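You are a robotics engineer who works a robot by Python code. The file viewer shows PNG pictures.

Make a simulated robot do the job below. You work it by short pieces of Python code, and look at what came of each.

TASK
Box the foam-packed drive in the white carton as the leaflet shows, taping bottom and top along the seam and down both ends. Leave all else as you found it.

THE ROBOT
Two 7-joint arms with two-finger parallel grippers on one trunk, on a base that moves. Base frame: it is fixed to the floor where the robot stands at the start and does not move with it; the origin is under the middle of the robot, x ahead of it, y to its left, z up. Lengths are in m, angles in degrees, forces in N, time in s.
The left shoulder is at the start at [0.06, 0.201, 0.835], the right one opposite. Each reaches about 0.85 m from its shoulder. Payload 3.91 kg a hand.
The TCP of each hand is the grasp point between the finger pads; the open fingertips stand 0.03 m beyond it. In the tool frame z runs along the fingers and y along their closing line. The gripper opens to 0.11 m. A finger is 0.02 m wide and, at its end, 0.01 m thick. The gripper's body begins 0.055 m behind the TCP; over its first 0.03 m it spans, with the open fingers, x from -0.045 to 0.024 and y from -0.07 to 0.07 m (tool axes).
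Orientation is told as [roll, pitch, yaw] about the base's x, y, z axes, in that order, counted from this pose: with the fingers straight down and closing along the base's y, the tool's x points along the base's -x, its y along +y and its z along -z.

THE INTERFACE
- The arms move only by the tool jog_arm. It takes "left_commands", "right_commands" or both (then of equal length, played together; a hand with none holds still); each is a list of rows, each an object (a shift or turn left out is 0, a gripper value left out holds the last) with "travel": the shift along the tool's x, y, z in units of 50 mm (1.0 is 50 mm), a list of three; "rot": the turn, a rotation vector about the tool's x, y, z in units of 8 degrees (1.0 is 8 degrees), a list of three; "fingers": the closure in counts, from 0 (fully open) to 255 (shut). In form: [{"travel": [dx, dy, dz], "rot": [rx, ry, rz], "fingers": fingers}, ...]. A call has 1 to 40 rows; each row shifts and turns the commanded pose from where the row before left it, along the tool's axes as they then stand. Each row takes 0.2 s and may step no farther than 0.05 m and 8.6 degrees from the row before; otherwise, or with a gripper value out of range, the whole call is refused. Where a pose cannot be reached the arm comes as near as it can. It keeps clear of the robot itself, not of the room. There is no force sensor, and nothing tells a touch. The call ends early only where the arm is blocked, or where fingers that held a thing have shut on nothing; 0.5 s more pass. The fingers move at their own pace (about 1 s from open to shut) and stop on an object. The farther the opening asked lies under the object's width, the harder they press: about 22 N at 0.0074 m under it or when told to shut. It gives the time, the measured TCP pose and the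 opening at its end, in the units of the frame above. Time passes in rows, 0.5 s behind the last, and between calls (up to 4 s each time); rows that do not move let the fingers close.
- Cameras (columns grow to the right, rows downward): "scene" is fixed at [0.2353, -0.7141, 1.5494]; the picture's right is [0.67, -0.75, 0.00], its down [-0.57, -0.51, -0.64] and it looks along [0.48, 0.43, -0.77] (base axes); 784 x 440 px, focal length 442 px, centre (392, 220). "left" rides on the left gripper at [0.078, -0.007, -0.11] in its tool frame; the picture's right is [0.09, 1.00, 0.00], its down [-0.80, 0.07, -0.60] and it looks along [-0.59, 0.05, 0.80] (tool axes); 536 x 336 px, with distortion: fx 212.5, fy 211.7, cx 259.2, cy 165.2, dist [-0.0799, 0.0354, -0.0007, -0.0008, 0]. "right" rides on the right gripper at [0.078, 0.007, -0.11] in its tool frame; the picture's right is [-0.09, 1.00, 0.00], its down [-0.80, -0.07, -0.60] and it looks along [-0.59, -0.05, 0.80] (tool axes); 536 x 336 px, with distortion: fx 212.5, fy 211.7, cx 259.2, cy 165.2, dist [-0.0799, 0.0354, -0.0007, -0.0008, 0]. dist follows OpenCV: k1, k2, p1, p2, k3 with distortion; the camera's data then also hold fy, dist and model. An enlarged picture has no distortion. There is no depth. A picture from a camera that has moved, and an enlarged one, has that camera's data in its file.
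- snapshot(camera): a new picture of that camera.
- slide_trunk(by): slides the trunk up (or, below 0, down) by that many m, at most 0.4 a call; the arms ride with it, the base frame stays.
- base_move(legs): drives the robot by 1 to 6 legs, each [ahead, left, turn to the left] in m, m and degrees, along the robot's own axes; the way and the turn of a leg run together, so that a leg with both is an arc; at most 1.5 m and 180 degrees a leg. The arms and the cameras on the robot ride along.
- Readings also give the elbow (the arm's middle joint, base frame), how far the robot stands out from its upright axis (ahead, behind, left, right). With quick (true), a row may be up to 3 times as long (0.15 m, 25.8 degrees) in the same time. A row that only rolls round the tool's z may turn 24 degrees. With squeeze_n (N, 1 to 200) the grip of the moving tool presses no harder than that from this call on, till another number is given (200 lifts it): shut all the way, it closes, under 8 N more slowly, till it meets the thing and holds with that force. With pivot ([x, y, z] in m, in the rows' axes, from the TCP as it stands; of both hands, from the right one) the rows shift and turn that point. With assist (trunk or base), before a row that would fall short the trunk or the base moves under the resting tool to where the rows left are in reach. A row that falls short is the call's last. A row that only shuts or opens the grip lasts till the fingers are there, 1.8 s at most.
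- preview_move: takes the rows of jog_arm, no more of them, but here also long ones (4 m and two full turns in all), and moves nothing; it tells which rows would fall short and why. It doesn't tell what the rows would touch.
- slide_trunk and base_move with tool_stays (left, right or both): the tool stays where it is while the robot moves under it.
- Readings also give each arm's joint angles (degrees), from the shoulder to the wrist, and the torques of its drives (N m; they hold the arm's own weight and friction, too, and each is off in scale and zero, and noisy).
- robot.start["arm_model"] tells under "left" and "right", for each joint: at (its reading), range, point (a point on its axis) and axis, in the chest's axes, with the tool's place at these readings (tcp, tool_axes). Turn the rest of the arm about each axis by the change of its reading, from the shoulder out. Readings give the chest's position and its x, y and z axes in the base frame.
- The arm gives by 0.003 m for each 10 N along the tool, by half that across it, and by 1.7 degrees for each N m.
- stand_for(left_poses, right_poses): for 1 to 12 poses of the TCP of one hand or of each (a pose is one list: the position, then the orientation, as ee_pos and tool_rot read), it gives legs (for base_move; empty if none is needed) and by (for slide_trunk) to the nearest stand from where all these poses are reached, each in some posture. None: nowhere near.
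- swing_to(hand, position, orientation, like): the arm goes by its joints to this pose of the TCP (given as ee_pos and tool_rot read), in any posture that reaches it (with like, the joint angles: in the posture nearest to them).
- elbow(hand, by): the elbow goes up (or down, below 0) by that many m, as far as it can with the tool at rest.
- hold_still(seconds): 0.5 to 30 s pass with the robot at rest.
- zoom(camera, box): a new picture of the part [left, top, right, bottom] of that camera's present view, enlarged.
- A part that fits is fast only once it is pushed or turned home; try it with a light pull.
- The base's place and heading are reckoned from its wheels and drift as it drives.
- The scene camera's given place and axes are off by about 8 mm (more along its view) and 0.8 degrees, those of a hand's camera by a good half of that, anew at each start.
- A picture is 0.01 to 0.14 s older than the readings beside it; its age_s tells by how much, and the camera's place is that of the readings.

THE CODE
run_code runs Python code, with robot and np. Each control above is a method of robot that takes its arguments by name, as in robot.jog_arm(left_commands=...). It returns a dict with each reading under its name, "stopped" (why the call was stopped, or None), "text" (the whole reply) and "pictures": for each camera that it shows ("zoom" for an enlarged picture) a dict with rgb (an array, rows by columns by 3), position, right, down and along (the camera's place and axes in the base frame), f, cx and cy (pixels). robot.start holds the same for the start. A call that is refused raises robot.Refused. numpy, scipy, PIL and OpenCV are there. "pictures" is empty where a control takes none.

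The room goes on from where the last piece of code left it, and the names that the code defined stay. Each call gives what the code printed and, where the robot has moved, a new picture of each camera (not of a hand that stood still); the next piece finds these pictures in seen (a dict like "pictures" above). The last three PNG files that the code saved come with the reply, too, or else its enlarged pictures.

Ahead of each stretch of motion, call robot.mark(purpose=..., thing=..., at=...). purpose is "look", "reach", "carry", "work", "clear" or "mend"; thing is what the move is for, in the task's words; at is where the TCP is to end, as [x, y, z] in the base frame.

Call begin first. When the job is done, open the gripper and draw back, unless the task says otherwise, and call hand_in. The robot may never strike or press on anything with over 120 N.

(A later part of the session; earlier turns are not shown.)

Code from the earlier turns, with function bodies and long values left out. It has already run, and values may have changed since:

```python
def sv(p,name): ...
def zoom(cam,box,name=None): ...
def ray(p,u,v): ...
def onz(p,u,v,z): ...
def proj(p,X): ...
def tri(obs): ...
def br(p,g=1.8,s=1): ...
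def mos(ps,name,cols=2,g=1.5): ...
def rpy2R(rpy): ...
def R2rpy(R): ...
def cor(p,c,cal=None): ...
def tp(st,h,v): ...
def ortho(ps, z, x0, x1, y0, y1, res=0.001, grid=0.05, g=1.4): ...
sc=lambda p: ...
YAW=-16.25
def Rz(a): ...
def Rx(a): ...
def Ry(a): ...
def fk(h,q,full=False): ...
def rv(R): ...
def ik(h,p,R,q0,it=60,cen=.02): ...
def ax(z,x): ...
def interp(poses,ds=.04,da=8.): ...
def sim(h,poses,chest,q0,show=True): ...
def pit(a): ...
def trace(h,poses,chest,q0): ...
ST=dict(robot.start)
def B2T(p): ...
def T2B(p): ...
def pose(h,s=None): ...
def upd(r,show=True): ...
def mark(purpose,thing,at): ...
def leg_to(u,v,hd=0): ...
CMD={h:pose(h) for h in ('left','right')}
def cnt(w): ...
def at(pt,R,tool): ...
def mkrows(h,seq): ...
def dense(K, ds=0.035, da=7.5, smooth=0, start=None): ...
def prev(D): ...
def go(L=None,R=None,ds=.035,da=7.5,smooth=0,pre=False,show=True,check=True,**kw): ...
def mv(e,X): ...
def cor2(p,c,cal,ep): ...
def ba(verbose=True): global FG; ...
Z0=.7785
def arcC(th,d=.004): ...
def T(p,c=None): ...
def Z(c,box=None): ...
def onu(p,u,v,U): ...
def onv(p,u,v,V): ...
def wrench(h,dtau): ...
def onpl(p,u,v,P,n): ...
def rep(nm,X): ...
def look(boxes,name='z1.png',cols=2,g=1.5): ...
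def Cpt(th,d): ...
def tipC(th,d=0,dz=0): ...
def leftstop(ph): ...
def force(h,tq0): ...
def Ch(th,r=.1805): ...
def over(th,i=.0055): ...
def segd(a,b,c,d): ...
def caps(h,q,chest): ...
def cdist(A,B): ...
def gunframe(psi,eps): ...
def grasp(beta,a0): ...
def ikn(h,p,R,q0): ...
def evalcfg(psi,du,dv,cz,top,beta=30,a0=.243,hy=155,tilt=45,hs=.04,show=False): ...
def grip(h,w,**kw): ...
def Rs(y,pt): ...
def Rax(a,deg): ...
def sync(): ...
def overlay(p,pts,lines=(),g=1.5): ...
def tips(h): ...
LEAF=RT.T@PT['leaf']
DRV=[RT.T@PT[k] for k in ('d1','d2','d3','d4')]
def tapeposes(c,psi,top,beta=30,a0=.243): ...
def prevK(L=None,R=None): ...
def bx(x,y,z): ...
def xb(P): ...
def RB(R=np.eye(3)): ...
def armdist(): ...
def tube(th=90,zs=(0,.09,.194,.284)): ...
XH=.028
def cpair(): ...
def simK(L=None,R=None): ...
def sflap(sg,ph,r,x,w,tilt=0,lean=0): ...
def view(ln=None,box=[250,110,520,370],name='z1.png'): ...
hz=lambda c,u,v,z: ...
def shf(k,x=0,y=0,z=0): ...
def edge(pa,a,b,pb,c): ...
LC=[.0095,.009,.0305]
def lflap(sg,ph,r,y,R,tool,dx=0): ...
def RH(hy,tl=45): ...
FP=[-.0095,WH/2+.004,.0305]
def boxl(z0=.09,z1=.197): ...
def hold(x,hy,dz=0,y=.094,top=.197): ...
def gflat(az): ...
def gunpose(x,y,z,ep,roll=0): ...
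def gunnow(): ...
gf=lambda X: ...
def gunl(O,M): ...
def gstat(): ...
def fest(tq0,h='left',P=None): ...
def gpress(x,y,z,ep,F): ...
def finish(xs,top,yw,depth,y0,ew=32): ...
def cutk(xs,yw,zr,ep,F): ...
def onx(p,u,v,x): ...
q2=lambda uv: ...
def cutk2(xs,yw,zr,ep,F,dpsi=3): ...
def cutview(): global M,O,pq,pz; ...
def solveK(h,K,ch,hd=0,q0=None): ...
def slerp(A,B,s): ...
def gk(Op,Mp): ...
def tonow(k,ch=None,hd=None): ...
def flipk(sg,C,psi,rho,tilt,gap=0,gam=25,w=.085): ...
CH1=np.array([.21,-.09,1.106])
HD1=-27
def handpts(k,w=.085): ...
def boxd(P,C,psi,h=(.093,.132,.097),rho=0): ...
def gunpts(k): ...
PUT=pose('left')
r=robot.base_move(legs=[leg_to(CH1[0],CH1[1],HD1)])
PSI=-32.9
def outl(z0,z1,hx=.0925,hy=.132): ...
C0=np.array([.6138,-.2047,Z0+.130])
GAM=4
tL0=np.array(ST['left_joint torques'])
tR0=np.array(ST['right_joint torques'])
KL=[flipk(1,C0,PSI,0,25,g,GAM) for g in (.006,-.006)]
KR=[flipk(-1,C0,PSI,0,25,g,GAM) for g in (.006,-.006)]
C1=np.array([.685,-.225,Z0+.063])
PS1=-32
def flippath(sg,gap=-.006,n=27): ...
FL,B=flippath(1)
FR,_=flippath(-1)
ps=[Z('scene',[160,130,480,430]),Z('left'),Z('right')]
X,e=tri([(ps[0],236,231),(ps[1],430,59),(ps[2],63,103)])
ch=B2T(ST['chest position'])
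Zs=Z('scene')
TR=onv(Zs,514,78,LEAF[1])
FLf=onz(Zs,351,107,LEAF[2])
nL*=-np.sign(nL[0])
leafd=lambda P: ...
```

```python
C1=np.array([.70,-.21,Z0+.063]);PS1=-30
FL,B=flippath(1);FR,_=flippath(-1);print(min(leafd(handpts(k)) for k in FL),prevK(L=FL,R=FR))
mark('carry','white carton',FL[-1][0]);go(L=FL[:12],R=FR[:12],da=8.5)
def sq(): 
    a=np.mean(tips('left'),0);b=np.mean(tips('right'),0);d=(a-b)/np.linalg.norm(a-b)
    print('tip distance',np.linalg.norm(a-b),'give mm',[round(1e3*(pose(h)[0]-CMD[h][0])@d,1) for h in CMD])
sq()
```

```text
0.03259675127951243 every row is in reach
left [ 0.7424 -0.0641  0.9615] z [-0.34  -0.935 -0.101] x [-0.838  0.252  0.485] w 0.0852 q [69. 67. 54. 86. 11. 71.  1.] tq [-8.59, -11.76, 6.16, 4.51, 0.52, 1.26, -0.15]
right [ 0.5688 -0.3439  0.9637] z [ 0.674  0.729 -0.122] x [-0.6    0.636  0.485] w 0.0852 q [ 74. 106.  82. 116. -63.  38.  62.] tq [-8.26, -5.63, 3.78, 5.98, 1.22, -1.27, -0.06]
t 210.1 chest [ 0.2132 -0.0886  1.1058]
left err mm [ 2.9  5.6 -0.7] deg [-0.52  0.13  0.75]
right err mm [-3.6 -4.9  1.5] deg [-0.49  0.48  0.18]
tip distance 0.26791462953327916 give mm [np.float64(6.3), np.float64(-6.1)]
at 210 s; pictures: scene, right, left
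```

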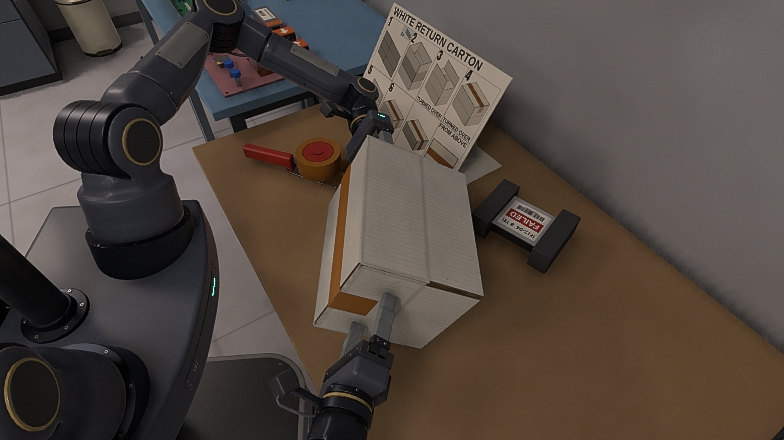

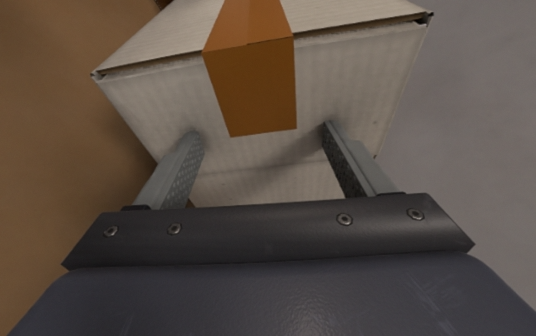

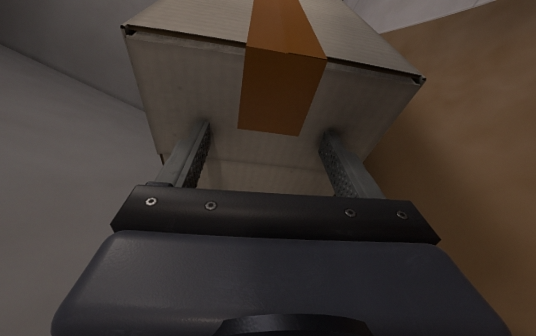

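```python
go(L=FL[12:],R=FR[12:],da=8.5);sq()
BC=np.r_[C1[:2],Z0];PSI=PS1
ps=[Z('scene',[240,100,500,400]),Z('left'),Z('right')];mos([overlay(p,[],outl(.011,.204)) for p in ps],'z1.png')
```

```text
left [ 0.7824 -0.0681  0.8685] z [-0.473 -0.743 -0.474] x [ 0.188  0.44  -0.878] w 0.0851 q [ 62.  83.  71.  68. -34.  82. -97.] tq [-10.87, -11.84, 7.07, 5.0, 2.96, -0.28, 0.02]
right [ 0.6187 -0.3526  0.8676] z [ 0.417  0.778 -0.47 ] x [-0.292 -0.376 -0.88 ] w 0.0853 q [ 56. 102.  79.  94. -66.  56. -59.] tq [-11.17, -7.26, 5.22, 6.4, 2.35, -1.1, -0.11]
t 214.3 chest [ 0.2141 -0.0888  1.105 ]
left err mm [2.6 6.  0.3] deg [ 0.26 -0.25 -0.39]
right err mm [-3.5 -5.5 -0.6] deg [-0.1   0.1  -0.35]
tip distance 0.2727410903622167 give mm [np.float64(6.5), np.float64(-6.5)]
at 214 s; pictures: scene, right, left, z1.png
```

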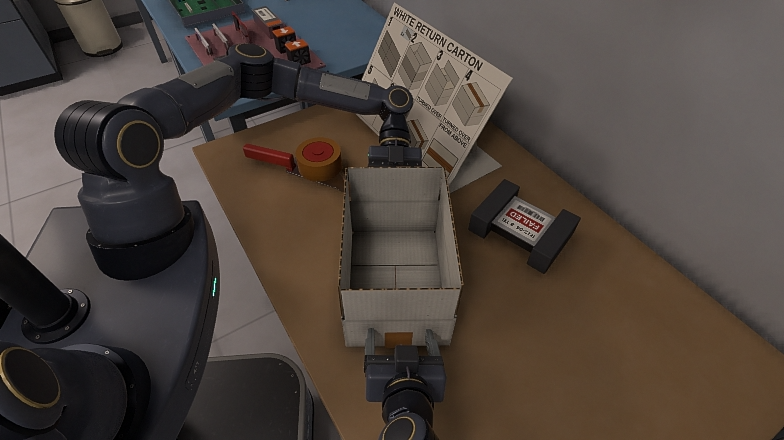

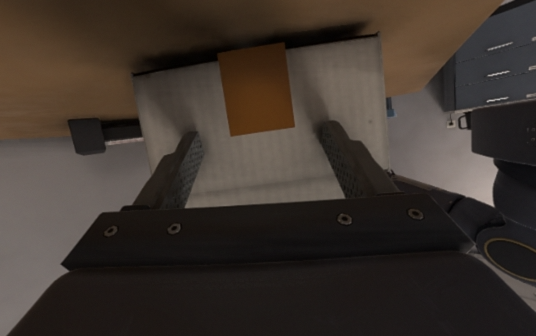

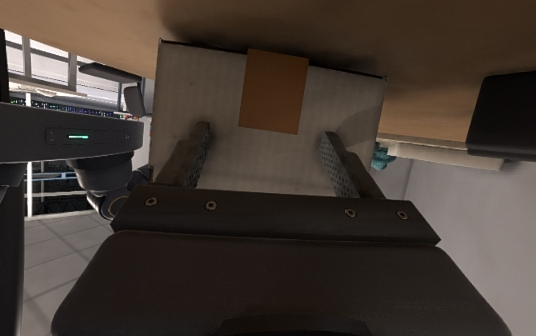

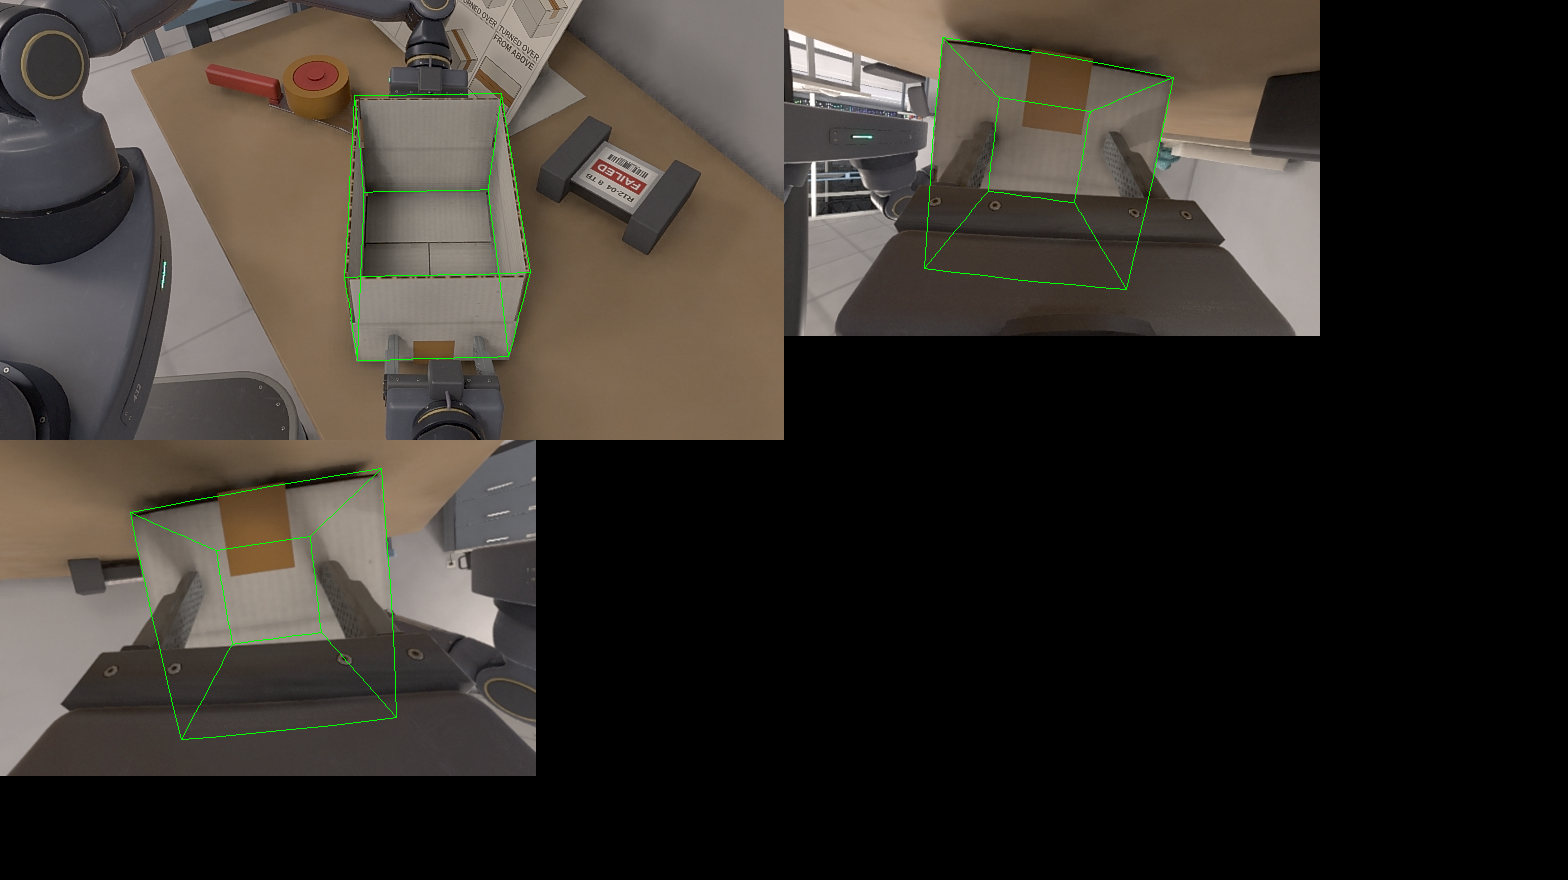

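```python
import linecache,re
keys=sorted([k for k in linecache.cache if re.fullmatch(r'code\d+',k)],key=lambda k:int(k[4:]))
out=''
for k in keys[:-1]:
    s=''.join(linecache.cache[k][2])
    if ('sflap(' in s or 'lflap(' in s or 'hold(' in s) and 'mark(' in s and int(k[4:])<99: out+='#### '+k+'\n'+s+'\n'
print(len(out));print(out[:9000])
```

```text
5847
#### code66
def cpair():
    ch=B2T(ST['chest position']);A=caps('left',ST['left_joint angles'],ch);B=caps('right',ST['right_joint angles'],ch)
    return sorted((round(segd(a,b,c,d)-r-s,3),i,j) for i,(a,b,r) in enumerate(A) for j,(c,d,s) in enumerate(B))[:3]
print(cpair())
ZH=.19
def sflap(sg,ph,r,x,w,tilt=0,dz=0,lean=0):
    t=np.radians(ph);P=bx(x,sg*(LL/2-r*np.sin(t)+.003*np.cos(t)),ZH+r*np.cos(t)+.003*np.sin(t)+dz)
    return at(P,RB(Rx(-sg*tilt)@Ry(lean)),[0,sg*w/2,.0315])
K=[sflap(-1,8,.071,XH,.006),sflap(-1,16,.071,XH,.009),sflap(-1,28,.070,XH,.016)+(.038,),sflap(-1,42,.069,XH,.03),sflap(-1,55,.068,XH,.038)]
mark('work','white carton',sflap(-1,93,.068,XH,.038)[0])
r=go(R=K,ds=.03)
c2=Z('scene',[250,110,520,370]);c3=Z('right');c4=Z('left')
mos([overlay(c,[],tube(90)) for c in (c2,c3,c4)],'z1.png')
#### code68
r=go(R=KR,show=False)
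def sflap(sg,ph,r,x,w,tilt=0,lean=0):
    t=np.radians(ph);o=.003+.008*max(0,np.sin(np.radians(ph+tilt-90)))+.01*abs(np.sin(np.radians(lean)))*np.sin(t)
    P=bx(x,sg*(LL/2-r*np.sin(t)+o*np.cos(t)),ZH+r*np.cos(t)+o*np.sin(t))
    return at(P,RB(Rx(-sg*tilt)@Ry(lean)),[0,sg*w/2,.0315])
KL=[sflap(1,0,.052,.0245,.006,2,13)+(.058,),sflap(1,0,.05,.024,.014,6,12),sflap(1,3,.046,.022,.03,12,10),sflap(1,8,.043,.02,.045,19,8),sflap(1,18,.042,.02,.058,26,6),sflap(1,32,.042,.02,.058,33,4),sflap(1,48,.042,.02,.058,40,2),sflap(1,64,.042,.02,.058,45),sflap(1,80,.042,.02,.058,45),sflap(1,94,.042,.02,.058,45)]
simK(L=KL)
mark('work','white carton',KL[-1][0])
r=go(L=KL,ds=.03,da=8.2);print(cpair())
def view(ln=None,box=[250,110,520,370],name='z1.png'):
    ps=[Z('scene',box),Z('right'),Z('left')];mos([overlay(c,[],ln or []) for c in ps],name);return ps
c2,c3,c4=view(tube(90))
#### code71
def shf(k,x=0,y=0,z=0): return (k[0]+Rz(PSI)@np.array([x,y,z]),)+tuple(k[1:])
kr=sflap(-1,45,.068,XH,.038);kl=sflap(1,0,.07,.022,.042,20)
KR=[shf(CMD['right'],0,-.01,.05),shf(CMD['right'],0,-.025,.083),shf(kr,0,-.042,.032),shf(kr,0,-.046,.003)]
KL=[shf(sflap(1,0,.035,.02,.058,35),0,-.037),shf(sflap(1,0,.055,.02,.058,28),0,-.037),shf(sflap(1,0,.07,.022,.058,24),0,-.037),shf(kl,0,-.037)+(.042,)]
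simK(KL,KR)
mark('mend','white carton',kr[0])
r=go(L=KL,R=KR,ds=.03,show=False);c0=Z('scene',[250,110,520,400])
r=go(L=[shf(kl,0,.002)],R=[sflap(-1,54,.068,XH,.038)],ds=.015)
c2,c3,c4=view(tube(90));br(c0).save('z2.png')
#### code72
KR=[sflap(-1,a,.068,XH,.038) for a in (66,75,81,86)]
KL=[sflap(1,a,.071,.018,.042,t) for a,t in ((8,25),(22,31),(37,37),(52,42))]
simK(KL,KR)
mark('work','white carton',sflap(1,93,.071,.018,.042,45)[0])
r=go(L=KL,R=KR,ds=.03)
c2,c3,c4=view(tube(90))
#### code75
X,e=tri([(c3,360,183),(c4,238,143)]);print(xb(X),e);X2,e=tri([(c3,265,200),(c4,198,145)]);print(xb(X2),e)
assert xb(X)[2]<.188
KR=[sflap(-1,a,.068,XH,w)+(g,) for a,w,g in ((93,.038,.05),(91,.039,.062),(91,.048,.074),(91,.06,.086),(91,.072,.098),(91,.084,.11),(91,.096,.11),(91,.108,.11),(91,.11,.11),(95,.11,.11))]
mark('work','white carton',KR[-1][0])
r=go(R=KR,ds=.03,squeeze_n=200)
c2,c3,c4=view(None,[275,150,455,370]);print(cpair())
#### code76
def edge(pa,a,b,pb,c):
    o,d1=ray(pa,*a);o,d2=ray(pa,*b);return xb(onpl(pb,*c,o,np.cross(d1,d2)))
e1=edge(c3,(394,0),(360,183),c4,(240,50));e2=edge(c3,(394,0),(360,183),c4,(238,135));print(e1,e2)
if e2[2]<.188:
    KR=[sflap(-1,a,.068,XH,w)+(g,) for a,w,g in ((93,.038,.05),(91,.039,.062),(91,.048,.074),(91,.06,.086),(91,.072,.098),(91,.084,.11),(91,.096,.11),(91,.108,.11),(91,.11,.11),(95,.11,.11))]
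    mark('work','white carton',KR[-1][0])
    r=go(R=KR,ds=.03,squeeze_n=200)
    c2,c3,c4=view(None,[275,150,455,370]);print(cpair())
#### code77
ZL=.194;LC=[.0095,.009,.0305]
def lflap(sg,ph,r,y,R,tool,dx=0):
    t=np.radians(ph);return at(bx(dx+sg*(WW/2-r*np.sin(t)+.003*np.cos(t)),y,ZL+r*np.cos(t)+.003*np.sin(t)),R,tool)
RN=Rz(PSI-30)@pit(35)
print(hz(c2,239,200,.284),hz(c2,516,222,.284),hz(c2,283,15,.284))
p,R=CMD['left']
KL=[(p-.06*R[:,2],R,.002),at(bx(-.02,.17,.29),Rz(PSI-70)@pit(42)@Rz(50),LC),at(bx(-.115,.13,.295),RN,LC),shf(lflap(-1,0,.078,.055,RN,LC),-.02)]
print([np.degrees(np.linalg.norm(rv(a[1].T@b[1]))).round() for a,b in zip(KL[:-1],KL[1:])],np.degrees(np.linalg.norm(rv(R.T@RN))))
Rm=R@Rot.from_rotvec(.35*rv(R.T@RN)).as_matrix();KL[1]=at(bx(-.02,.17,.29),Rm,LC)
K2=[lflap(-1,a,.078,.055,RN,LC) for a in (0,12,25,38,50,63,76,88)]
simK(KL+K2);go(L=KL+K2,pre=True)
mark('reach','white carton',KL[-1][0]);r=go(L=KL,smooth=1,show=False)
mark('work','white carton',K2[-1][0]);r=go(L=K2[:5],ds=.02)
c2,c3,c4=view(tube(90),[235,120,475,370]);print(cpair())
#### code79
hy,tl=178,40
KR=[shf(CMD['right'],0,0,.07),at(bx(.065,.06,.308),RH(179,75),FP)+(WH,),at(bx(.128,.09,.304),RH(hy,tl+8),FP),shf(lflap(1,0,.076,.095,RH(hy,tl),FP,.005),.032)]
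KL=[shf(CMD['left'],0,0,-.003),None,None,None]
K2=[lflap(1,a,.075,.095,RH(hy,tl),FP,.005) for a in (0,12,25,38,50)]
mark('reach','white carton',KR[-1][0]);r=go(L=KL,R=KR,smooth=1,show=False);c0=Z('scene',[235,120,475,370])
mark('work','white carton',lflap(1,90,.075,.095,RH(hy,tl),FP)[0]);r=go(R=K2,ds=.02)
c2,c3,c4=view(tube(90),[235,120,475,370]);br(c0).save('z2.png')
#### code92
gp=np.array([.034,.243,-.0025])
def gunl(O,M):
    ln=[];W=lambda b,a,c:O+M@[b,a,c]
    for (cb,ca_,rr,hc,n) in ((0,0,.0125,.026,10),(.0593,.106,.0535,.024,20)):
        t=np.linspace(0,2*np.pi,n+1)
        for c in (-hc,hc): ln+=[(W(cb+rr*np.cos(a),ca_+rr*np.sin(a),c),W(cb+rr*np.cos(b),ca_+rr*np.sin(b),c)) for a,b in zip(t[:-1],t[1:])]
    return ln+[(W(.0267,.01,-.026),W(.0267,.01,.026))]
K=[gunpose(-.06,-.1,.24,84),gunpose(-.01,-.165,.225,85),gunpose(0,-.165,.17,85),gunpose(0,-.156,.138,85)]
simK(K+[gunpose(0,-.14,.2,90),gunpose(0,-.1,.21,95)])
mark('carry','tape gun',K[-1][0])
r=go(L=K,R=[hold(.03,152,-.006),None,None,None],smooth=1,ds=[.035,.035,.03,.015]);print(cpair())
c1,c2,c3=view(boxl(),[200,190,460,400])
at 214 s; pictures: none, as the robot has not moved
```

```python
print(out[9000:18000])
```

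```text
at 214 s; pictures: none, as the robot has not moved
```

```python
out=''
for k in keys:
    s=''.join(linecache.cache[k][2])
    if 'go(' in s and 77<int(k[4:])<99 and int(k[4:]) not in (79,92) and 'r=go(' in s: out+='#### '+k+'\n'+s+'\n'
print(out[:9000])
```

```text
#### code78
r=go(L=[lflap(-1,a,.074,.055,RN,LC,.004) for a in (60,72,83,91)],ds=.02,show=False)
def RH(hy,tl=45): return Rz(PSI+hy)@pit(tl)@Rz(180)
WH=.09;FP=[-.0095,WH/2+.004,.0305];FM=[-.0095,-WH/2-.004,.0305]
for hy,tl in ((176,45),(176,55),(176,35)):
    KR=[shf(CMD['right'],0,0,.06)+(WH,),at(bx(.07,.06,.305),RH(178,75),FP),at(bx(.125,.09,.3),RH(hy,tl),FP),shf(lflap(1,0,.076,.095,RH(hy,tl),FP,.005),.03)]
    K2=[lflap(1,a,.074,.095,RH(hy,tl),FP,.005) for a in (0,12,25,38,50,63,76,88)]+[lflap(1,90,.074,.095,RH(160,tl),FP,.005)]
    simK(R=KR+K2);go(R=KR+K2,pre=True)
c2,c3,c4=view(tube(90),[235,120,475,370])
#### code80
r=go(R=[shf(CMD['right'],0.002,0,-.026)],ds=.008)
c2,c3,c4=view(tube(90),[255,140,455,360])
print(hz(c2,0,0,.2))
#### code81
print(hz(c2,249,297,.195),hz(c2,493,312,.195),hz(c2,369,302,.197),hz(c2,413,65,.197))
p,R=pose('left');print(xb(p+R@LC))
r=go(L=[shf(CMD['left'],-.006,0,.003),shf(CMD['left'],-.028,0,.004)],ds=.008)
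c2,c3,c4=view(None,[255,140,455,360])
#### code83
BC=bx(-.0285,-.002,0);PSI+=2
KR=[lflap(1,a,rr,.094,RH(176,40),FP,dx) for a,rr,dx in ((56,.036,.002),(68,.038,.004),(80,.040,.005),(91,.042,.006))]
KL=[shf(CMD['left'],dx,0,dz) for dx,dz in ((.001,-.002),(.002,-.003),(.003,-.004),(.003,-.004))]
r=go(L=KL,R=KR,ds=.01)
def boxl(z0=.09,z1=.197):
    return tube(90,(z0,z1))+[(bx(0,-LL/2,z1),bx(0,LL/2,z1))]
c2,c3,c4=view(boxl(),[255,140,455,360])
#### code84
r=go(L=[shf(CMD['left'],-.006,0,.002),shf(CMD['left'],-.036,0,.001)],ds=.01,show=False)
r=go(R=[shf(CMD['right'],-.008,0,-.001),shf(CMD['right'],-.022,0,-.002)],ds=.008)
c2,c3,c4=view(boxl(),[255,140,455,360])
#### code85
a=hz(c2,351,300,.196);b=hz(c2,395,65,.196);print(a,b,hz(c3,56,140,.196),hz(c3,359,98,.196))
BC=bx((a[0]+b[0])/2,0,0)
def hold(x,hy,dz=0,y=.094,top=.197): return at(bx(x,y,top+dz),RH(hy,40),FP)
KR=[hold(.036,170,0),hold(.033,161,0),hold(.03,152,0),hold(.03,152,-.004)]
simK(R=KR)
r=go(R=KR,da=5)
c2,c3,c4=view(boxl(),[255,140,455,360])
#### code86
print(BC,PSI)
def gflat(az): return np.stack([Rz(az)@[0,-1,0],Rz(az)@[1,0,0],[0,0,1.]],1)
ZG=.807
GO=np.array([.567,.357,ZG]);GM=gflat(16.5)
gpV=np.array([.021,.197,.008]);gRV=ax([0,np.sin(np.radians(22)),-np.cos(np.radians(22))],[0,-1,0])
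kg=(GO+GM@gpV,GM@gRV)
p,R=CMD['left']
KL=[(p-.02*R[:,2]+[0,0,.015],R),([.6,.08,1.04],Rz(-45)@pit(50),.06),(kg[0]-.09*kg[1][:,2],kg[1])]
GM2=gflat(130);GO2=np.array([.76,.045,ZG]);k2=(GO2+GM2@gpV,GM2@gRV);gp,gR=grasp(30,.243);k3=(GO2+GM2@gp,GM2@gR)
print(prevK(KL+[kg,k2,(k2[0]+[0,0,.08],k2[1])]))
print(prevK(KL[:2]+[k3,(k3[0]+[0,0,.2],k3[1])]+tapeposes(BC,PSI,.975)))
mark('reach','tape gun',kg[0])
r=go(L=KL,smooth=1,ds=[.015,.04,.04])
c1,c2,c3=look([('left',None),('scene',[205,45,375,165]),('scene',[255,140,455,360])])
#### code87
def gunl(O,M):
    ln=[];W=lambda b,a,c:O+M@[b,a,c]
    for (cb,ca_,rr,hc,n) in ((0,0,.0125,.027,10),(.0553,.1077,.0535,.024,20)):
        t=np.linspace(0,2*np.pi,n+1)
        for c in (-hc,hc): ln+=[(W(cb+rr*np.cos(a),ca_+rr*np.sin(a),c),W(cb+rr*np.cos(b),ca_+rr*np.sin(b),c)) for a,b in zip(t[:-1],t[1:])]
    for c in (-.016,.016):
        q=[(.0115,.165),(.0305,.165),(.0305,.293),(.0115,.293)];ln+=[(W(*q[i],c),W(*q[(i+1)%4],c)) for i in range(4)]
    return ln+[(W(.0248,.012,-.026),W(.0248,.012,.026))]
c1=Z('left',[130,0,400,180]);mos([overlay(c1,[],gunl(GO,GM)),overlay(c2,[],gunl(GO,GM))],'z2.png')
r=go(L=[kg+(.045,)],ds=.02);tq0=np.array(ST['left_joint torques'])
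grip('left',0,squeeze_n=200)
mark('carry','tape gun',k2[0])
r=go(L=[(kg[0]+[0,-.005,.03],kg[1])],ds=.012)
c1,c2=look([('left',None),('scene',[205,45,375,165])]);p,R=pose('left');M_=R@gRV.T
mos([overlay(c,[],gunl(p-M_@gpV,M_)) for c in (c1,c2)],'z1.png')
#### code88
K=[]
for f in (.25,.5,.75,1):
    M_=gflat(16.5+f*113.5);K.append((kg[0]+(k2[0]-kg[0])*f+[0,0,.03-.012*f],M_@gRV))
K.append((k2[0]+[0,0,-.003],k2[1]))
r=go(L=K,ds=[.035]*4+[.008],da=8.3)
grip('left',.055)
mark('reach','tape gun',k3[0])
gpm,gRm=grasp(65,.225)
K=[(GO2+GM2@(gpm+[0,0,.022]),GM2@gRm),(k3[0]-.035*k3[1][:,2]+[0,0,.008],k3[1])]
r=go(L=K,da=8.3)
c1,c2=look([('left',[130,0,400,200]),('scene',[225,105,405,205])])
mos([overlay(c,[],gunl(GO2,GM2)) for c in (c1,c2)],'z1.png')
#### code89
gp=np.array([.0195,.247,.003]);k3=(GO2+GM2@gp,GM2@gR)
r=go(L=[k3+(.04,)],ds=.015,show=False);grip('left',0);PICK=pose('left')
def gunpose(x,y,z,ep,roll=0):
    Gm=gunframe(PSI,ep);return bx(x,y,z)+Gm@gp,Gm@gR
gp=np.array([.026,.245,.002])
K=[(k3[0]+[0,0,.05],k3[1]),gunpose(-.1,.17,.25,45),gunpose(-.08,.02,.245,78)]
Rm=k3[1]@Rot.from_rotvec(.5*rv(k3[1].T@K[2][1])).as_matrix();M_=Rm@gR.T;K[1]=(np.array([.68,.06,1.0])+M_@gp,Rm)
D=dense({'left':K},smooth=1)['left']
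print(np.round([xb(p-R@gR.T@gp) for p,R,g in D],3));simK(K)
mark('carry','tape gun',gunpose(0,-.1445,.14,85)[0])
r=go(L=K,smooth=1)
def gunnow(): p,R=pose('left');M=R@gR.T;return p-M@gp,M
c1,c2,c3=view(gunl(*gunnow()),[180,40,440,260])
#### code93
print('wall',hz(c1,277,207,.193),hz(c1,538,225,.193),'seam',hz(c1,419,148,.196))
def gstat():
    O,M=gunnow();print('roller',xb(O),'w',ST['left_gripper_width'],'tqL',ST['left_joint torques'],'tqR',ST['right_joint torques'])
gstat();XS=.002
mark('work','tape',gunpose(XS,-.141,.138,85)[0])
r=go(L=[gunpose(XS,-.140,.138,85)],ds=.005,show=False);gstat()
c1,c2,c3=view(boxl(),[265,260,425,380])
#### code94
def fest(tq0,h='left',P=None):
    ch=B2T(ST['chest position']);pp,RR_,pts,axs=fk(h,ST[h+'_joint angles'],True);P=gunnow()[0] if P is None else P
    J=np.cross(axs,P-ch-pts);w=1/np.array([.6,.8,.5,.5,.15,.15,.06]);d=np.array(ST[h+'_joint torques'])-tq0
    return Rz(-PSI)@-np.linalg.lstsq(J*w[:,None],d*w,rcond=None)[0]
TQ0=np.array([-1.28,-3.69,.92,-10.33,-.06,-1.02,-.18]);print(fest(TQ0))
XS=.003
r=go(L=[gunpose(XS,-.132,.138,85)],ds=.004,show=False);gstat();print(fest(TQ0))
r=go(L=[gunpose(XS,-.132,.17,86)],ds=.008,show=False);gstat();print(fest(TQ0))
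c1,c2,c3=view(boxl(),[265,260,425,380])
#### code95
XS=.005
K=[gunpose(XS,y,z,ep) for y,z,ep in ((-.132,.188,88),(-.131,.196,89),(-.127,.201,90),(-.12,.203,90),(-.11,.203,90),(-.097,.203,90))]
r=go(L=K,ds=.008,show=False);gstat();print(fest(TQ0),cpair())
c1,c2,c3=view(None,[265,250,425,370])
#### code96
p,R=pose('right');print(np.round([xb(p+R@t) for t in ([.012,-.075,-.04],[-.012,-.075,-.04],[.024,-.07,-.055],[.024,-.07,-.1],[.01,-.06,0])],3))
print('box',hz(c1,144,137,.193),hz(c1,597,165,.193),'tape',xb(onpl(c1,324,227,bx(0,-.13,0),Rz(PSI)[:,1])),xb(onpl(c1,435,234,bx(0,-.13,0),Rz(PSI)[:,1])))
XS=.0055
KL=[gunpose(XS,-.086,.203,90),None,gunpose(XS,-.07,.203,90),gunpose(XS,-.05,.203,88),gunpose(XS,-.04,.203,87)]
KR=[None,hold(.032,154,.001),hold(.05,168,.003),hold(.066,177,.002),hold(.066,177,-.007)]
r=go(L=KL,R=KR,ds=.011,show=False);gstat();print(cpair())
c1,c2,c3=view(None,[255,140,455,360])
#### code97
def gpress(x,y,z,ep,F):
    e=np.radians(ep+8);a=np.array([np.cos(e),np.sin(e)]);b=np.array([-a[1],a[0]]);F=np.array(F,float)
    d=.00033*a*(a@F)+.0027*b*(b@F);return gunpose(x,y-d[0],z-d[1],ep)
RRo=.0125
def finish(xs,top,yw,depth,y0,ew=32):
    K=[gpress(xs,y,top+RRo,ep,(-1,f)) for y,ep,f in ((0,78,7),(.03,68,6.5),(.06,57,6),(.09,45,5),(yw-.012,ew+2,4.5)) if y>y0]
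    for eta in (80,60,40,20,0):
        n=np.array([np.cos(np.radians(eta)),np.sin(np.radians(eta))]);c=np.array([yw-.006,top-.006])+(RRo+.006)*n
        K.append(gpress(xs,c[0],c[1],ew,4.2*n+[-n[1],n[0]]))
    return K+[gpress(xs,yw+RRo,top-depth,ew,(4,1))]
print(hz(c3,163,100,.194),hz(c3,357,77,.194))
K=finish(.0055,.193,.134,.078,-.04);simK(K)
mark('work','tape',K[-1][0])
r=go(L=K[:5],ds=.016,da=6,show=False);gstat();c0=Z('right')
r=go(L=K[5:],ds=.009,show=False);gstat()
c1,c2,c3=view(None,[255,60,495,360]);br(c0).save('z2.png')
at 214 s; pictures: none, as the robot has not moved
```

```python
pd=look([('scene',[460,170,600,280]),('right',[50,95,170,175]),('left',[436,60,536,170])]);print(DRV)
```

```text
[array([ 0.975 , -0.3019,  0.8217]), array([ 1.0703, -0.2688,  0.8211]), array([ 0.9742, -0.3483,  0.7788]), array([ 1.1033, -0.3033,  0.8345])]
at 214 s; pictures: z1.png
```

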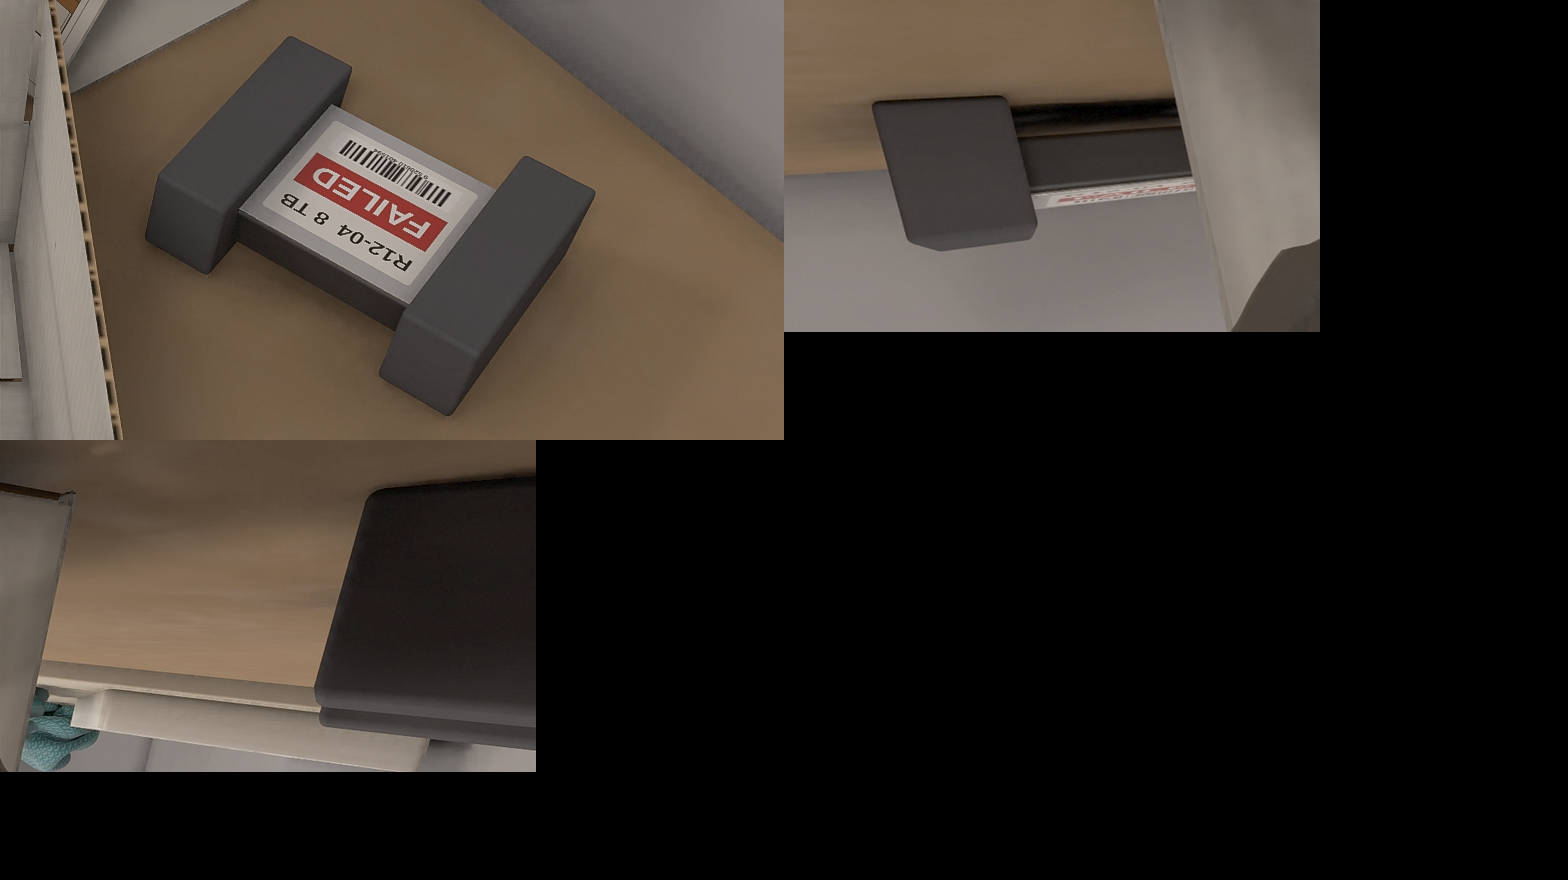

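```python
p=pd[0];ZD=.8205
Q=[onz(p,*uv,ZD) for uv in ((239,208),(333,105),(496,190),(410,304))];print(Q,np.linalg.norm(Q[0]-Q[1]))
Fq=[onz(p,*uv,Z0) for uv in ((143,240),(208,276),(377,376),(449,417))]+[onz(p,*uv,Z0+.057) for uv in ((290,34),(354,67),(526,154),(597,191))];print(np.array(Fq))
d=Fq[3]-Fq[0];AZD=np.degrees(np.arctan2(-d[1],-d[0]));d2=Fq[7]-Fq[4];print(AZD,np.degrees(np.arctan2(-d2[1],-d2[0])),np.linalg.norm(d),np.linalg.norm(d2))
DC=np.mean(Fq,0);DC[2]=Z0+.0285;print(DC,[(Rz(90-AZD)@(q-DC)).round(4) for q in Q+Fq])
def dk(C,az,tilt,cam,dz=0):
    # closing across the drive; wrist leans toward +long axis by tilt; camera toward cam*long axis
    t=np.radians(tilt);R=Rz(az-90)@ax([0,-np.sin(t),-np.cos(t)],cam*np.array([0,np.cos(t),-np.sin(t)]));return np.array(C)+[0,0,dz],R
for ch,hd in (((.33,-.35,1.06),5),((.34,-.32,1.06),0),((.33,-.29,1.06),0),((.33,-.27,1.06),-4)):
    ch=np.array(ch);print(ch,hd,'box rel',Rz(-hd)@(BC-ch),'corner',Rz(-hd)@(bx(-.0925,-.132,0)-ch))
    for tl,cam in ((0,-1),(15,-1),(0,1)):
        print('  L',tl,cam,solveK('left',[dk(DC,AZD,tl,cam,.012),dk(DC,AZD,tl,cam,.15),dk(bx(0,0,.26),PSI+90,tl,cam),dk(bx(0,0,.047),PSI+90,tl,cam)],ch,hd,[0,70,0,30,0,80,-100*cam]))
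    print('  R',solveK('right',[dk(DC,AZD,-15,1,.012)],ch,hd,[0,70,0,30,0,80,0]))
```

```text
[array([ 0.9435, -0.2067,  0.8205]), array([ 1.0379, -0.1758,  0.8205]), array([ 1.0704, -0.269 ,  0.8205]), array([ 0.9765, -0.3016,  0.8205])] 0.09935983276958398
[[ 0.9123 -0.1735  0.7785]
 [ 0.927  -0.2121  0.7785]
 [ 0.9601 -0.3096  0.7785]
 [ 0.974  -0.348   0.7785]
 [ 1.0423 -0.13    0.8355]
 [ 1.0554 -0.1688  0.8355]
 [ 1.0896 -0.266   0.8355]
 [ 1.1024 -0.3044  0.8355]]
109.48500646173623 109.02694248393159 0.18502493587412747 0.1844243463012418
[ 1.0079 -0.2391  0.807 ] [array([-0.0499,  0.052 ,  0.0135]), array([0.0494, 0.0496, 0.0135]), array([ 0.0489, -0.0491,  0.0135]), array([-0.0505, -0.0485,  0.0135]), array([-0.0682,  0.0936, -0.0285]), array([-0.0673,  0.0524, -0.0285]), array([-0.0686, -0.0506, -0.0285]), array([-0.0682, -0.0914, -0.0285]), array([0.0688, 0.0913, 0.0285]), array([0.0682, 0.0504, 0.0285]), array([ 0.0681, -0.0527,  0.0285]), array([ 0.0673, -0.0931,  0.0285])]
[ 0.33 -0.35  1.06] 5 box rel [ 0.3808  0.1072 -0.2815] corner [ 0.2293  0.0521 -0.2815]
  L 0 -1 [([-13, 91, -11, 14, -9, 79, 119], np.float64(0.0), [0.71, -0.19, 1.08]), ([-16, 85, -11, 2, -9, 98, 118], np.float64(1.9), [0.7, -0.19, 1.12]), ([-31, 18, -7, 108, -18, 64, 89], np.float64(0.0), [0.45, -0.08, 1.38]), ([-25, 46, -13, 118, -25, 24, 93], np.float64(0.0), [0.59, -0.14, 1.32])]
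  L 15 -1 [([-8, 81, -4, 34, -2, 63, 113], np.float64(0.0), [0.7, -0.14, 1.13]), ([-13, 71, -5, 30, -2, 77, 116], np.float64(0.0), [0.68, -0.14, 1.19]), ([-12, 19, 6, 105, -7, 67, 78], np.float64(0.0), [0.47, -0.05, 1.37]), ([-6, 45, 0, 113, -13, 32, 74], np.float64(0.0), [0.6, -0.06, 1.29])]
  L 0 1 [([-13, 91, -14, 14, -6, 79, -61], np.float64(0.0), [0.71, -0.19, 1.08]), ([-16, 85, -14, 2, -6, 98, -62], np.float64(2.0), [0.7, -0.19, 1.12]), ([-34, 18, -10, 108, -17, 64, -92], np.float64(0.0), [0.45, -0.08, 1.38]), ([-26, 46, -15, 118, -22, 24, -89], np.float64(0.0), [0.59, -0.15, 1.32])]
  R [([-15, 99, -10, 2, 6, 83, 92], np.float64(19.6), [0.72, -0.42, 1.04])]
[ 0.34 -0.32  1.06] 0 box rel [ 0.36    0.11   -0.2815] corner [ 0.2139  0.0419 -0.2815]
  L 0 -1 [([-13, 81, -12, 34, -8, 69, 123], np.float64(0.0), [0.72, -0.17, 1.13]), ([-17, 72, -13, 29, -7, 84, 123], np.float64(0.0), [0.71, -0.17, 1.19]), ([-31, 15, -5, 112, -19, 64, 96], np.float64(0.0), [0.47, -0.05, 1.38]), ([-26, 45, -13, 122, -28, 22, 102], np.float64(0.0), [0.61, -0.13, 1.32])]
  L 15 -1 [([-7, 74, -5, 47, -1, 55, 115], np.float64(0.0), [0.72, -0.12, 1.16]), ([-12, 63, -6, 44, -1, 69, 118], np.float64(0.0), [0.69, -0.12, 1.23]), ([-13, 15, 5, 110, -6, 65, 83], np.float64(0.0), [0.48, -0.02, 1.37]), ([-6, 43, -1, 119, -12, 27, 78], np.float64(0.0), [0.63, -0.06, 1.3])]
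  L 0 1 [([-14, 81, -15, 34, -5, 69, -58], np.float64(0.0), [0.72, -0.17, 1.13]), ([-17, 72, -15, 29, -5, 84, -58], np.float64(0.0), [0.71, -0.17, 1.19]), ([-34, 15, -8, 112, -18, 63, -85], np.float64(0.0), [0.47, -0.05, 1.38]), ([-27, 45, -15, 122, -25, 21, -80], np.float64(0.0), [0.61, -0.14, 1.32])]
  R [([-18, 100, -10, 2, 7, 84, 90], np.float64(17.8), [0.72, -0.4, 1.04])]
[ 0.33 -0.29  1.06] 0 box rel [ 0.37    0.08   -0.2815] corner [ 0.2239  0.0119 -0.2815]
  L 0 -1 [([-14, 88, -12, 22, -8, 75, 125], np.float64(0.0), [0.72, -0.16, 1.1]), ([-17, 80, -12, 14, -7, 92, 124], np.float64(0.0), [0.71, -0.16, 1.15]), ([-34, 19, -5, 108, -18, 64, 99], np.float64(0.0), [0.48, -0.04, 1.38]), ([-28, 48, -12, 118, -26, 24, 104], np.float64(0.0), [0.61, -0.12, 1.32])]
  L 15 -1 [([-9, 78, -5, 40, -1, 58, 118], np.float64(0.0), [0.72, -0.11, 1.14]), ([-14, 68, -6, 37, -1, 72, 121], np.float64(0.0), [0.69, -0.11, 1.21]), ([-17, 19, 5, 107, -6, 64, 87], np.float64(0.0), [0.49, -0.01, 1.37]), ([-10, 46, 0, 115, -12, 28, 82], np.float64(0.0), [0.63, -0.05, 1.3])]
  L 0 1 [([-14, 88, -14, 22, -5, 75, -56], np.float64(0.0), [0.72, -0.16, 1.1]), ([-18, 80, -14, 14, -5, 92, -56], np.float64(0.0), [0.71, -0.16, 1.15]), ([-36, 19, -8, 108, -17, 64, -82], np.float64(0.0), [0.48, -0.04, 1.38]), ([-30, 48, -13, 118, -23, 24, -78], np.float64(0.0), [0.61, -0.13, 1.32])]
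  R [([-15, 99, -10, 2, 6, 85, 87], np.float64(17.5), [0.71, -0.39, 1.04])]
[ 0.33 -0.27  1.06] -4 box rel [ 0.3649  0.0857 -0.2815] corner [ 0.2239  0.0076 -0.2815]
  L 0 -1 [([-13, 83, -13, 30, -7, 71, 127], np.float64(0.0), [0.73, -0.15, 1.12]), ([-17, 74, -13, 24, -7, 87, 126], np.float64(0.0), [0.71, -0.15, 1.18]), ([-34, 18, -6, 110, -18, 64, 102], np.float64(0.0), [0.49, -0.02, 1.38]), ([-29, 47, -13, 119, -25, 23, 107], np.float64(0.0), [0.62, -0.12, 1.32])]
  L 15 -1 [([-8, 75, -6, 45, -1, 55, 119], np.float64(0.0), [0.72, -0.11, 1.16]), ([-12, 64, -7, 42, -1, 69, 122], np.float64(0.0), [0.7, -0.1, 1.22]), ([-17, 17, 5, 109, -6, 63, 90], np.float64(0.0), [0.5, 0.0, 1.37]), ([-10, 45, -1, 117, -11, 26, 84], np.float64(0.0), [0.64, -0.04, 1.3])]
  L 0 1 [([-13, 83, -15, 29, -5, 71, -54], np.float64(0.0), [0.72, -0.15, 1.12]), ([-17, 74, -15, 24, -5, 87, -54], np.float64(0.0), [0.71, -0.15, 1.18]), ([-36, 18, -8, 110, -17, 63, -79], np.float64(0.0), [0.49, -0.03, 1.38]), ([-30, 47, -14, 119, -23, 23, -75], np.float64(0.0), [0.62, -0.12, 1.32])]
  R [([-18, 100, -9, 2, 5, 84, 86], np.float64(25.5), [0.7, -0.38, 1.04])]
at 214 s; pictures: none, as the robot has not moved
```

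```python
ch0=B2T(ST['chest position']);hd0=ST['robot x, y, heading'][2]-YAW;CH2=np.array([.333,-.30,ch0[2]]);HD2=0
def tonow(k): return (ch0+Rz(hd0-HD2)@(k[0]-CH2),Rz(hd0-HD2)@k[1])+tuple(k[2:])
ZH,ZL=.1,.104;Cb=bx(0,0,.0965)
dn=lambda sg,g,dz=0:flipk(sg,C1+[0,0,dz],PS1,-180,-28,g,GAM)
kL=dk([.885,-.055,.985],AZD-18,12,1)+(.11,);kR=shf(sflap(-1,0,.07,XH,.038),0,-.105,.035)+(.038,)
a=dn(1,.03,.004);b=dn(-1,.03,.004)
KL=[dn(1,-.006,-.0005),dn(1,.004,-.0005),a,(a[0]+Rz(PSI)@[.01,.03,.06],slerp(a[1],kL[1],.5),.11),kL]
KR=[dn(-1,-.006,-.0005),dn(-1,.004,-.0005),b,(b[0]+Rz(PSI)@[.01,-.03,.08],slerp(b[1],kR[1],.5),.038),kR]
D=go(L=KL,R=KR,ds=[.006,.006,.02,.04,.04],da=8.3,pre=True)
for h in D: print(np.round([boxd(handpts(k,k[2] or .085),Cb,PSI) for k in D[h]],3),min(handpts(k)[:,2].min() for k in D[h])-Z0)
print('leaf',min(leafd(handpts(k)) for k in D['left']))
DL=[dk(DC,AZD,6,1,.12),dk(DC,AZD,6,1,.012),dk(DC,AZD,6,1,.1),dk(DC+[-.02,0,0],AZD-12,6,1,.22),dk(bx(0,-.012,.26),PSI+90,6,1),dk(bx(0,-.012,.047),PSI+90,6,1)]
print(prevK(L=KL+[tonow(k) for k in [kL]+DL],R=KR+[tonow(kR)]*7))
RN=Rz(PSI-42)@pit(35)
print(prevK(L=KL+[tonow(k) for k in [kL,sflap(1,0,.07,.018,.042,20),sflap(1,93,.071,.018,.042,45),at(bx(-.115,.13,.205),RN,LC),shf(lflap(-1,0,.078,.055,RN,LC),-.02),lflap(-1,88,.078,.055,RN,LC),PUT,gunpose(-.08,.02,.155,78),gunpose(0,-.16,.135,85),gunpose(0,-.15,.04,85),gunpose(0,0,.12,78),gunpose(0,.147,.055,32)]],R=KR+[tonow(k) for k in [kR,sflap(-1,0,.07,XH,.038)]+[sflap(-1,95,.068,XH,.11)]*3+[shf(lflap(1,0,.076,.095,RH(178,40),FP,.005),.032)]+[hold(.03,152,top=.107)]*4+[hold(.066,177,top=.107)]*2]]))
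```

```text
Traceback (most recent call last):
  File "code140", line 15
    print(prevK(L=KL+[tonow(k) for k in [kL,sflap(1,0,.07,.018,.042,20),sflap(1,93,.071,.018,.042,45),at(bx(-.115,.13,.205),RN,LC),shf(lflap(-1,0,.078,.055,RN,LC),-.02),lflap(-1,88,.078,.055,RN,LC),PUT,gunpose(-.08,.02,.155,78),gunpose(0,-.16,.135,85),gunpose(0,-.15,.04,85),gunpose(0,0,.12,78),gunpose(0,.147,.055,32)]],R=KR+[tonow(k) for k in [kR,sflap(-1,0,.07,XH,.038)]+[sflap(-1,95,.068,XH,.11)]*3+[shf(lflap(1,0,.076,.095,RH(178,40),FP,.005),.032)]+[hold(.03,152,top=.107)]*4+[hold(.066,177,top=.107)]*2]]))
                                                                                                                                                                                                                                                                                                                                                                                                                                                                                                                              ^
SyntaxError: closing parenthesis ']' does not match opening parenthesis '('
at 214 s; pictures: none, as the robot has not moved
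```

```python
ch0=B2T(ST['chest position']);hd0=ST['robot x, y, heading'][2]-YAW;CH2=np.array([.333,-.30,ch0[2]]);HD2=0
def tonow(k): return (ch0+Rz(hd0-HD2)@(k[0]-CH2),Rz(hd0-HD2)@k[1])+tuple(k[2:])
ZH,ZL=.1,.104;Cb=bx(0,0,.0965)
dn=lambda sg,g,dz=0:flipk(sg,C1+[0,0,dz],PS1,-180,-28,g,GAM)
kL=dk([.885,-.055,.985],AZD-18,12,1)+(.11,);kR=shf(sflap(-1,0,.07,XH,.038),0,-.105,.035)+(.038,)
a=dn(1,.03,.004);b=dn(-1,.03,.004)
KL=[dn(1,-.006,-.0005),dn(1,.004,-.0005),a,(a[0]+Rz(PSI)@[.01,.03,.06],slerp(a[1],kL[1],.5),.11),kL]
KR=[dn(-1,-.006,-.0005),dn(-1,.004,-.0005),b,(b[0]+Rz(PSI)@[.01,-.03,.08],slerp(b[1],kR[1],.5),.038),kR]
D=go(L=KL,R=KR,ds=[.006,.006,.02,.04,.04],da=8.3,pre=True)
for h in D: print(np.round([boxd(handpts(k,k[2] or .085),Cb,PSI) for k in D[h]],3),min(handpts(k)[:,2].min() for k in D[h])-Z0)
print('leaf',min(leafd(handpts(k)) for k in D['left']))
DL=[dk(DC,AZD,6,1,.12),dk(DC,AZD,6,1,.012),dk(DC,AZD,6,1,.1),dk(DC+[-.02,0,0],AZD-12,6,1,.22),dk(bx(0,-.012,.26),PSI+90,6,1),dk(bx(0,-.012,.047),PSI+90,6,1)]
print(prevK(L=KL+[tonow(k) for k in [kL]+DL],R=KR+[tonow(kR)]*7))
RN=Rz(PSI-42)@pit(35)
A_=[kL,sflap(1,0,.07,.018,.042,20),sflap(1,93,.071,.018,.042,45),at(bx(-.115,.13,.205),RN,LC),shf(lflap(-1,0,.078,.055,RN,LC),-.02),lflap(-1,88,.078,.055,RN,LC)]
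print(prevK(L=KL+[tonow(k) for k in A_]))
A_=[kL,PUT,gunpose(-.08,.02,.155,78),gunpose(0,-.16,.135,85),gunpose(0,-.15,.04,85),gunpose(0,0,.12,78),gunpose(0,.147,.055,32)]
print(prevK(L=KL+[tonow(k) for k in A_]))
B_=[kR,sflap(-1,0,.07,XH,.038),sflap(-1,95,.068,XH,.11),shf(lflap(1,0,.076,.095,RH(178,40),FP,.005),.032),hold(.03,152,top=.107),hold(.066,177,top=.107)]
print(prevK(R=KR+[tonow(k) for k in B_]))
```

```text
20 rows / 1 : every row is in reach
[-0.007 -0.007 -0.002  0.003  0.016  0.029  0.031  0.033  0.035  0.038  0.041  0.043  0.046  0.046  0.045  0.045  0.045  0.045  0.045  0.046] 0.028439601787668023
[-0.007 -0.007 -0.002  0.003  0.016  0.029  0.03   0.032  0.035  0.038  0.041  0.045  0.049  0.048  0.048  0.049  0.05   0.051  0.053  0.056] 0.028439601787668023
leaf 0.03338032671727026
every row is in reach
every row is in reach
left hand would fall short: row 7, 8 (row 7: joint 7 at its end (1 is at the shoulder); short by 0.182 m and 59.0 degrees; another posture of the arm reaches the last pose; with assist the robot looks for a place from which the rows are in reach)
every row is in reach
at 214 s; pictures: scene
```

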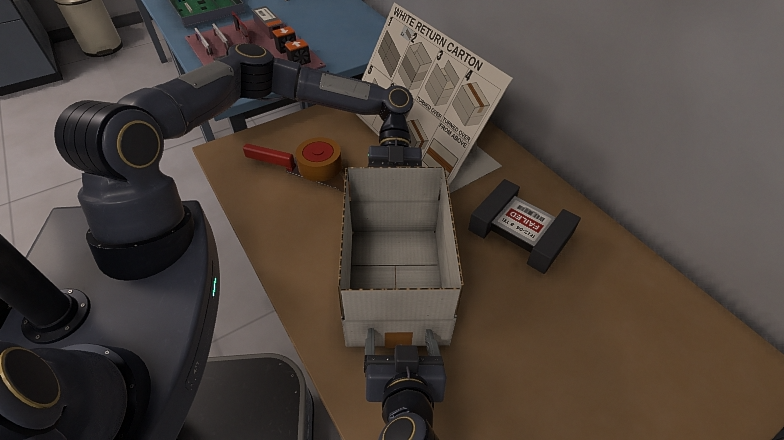

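```python
RN=Rz(PSI-35)@pit(35)@Rz(180);LC=[-.0095,-.009,.0305]
A_=[kL,sflap(1,93,.071,.018,.042,45),at(bx(-.115,.15,.205),RN,LC),shf(lflap(-1,0,.078,.08,RN,LC),-.02),lflap(-1,88,.078,.08,RN,LC),(PUT[0]+[0,0,.05],PUT[1]),PUT,gunpose(-.08,.02,.155,78),gunpose(0,-.16,.135,85),gunpose(0,-.15,.04,85),gunpose(0,0,.12,78),gunpose(0,.147,.055,32)]
t=prevK(L=KL+[tonow(k) for k in A_]);print(t)
mark('carry','white carton',KL[0][0]);go(L=KL[:1],R=KR[:1],ds=.006,show=False)
mark('clear','white carton',KL[-1][0]);go(L=KL[1:],R=KR[1:],ds=[.006,.02,.04,.04],da=8.3)
ps=[Z('scene',[240,100,500,400]),Z('left'),Z('right')];mos([overlay(p,DRV,outl(.0,.193)) for p in ps],'z1.png')
```

```text
every row is in reach
left err mm [2.7 5.5 3.1] deg [-0.16 -0.23 -0.22]
right err mm [-3.4 -7.2  1.7] deg [-0.24  0.08 -0.23]
left [ 0.8848 -0.0542  0.985 ] z [ 0.002 -0.208 -0.978] x [-0.025  0.978 -0.208] w 0.1102 q [ 42.  54.  56.  68. -54.  75. -51.] tq [-4.76, -17.2, 5.18, -4.07, 0.21, -0.29, -0.21]
right [ 0.6161 -0.4129  1.0182] z [ 0.003 -0.002 -1.   ] x [-0.868  0.496 -0.003] w 0.0378 q [ 21.  56.  63.  88. -65.  85.  57.] tq [-5.19, -13.76, 5.61, -2.66, -0.08, -0.06, -0.06]
t 219.3 chest [ 0.2128 -0.0885  1.1041]
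left err mm [-0.2  0.8  0. ] deg [-0.01  0.2  -0.08]
right err mm [ 0.8 -0.1  3.2] deg [-0.1  -0.17  0.25]
at 219 s; pictures: scene, right, left, z1.png
```

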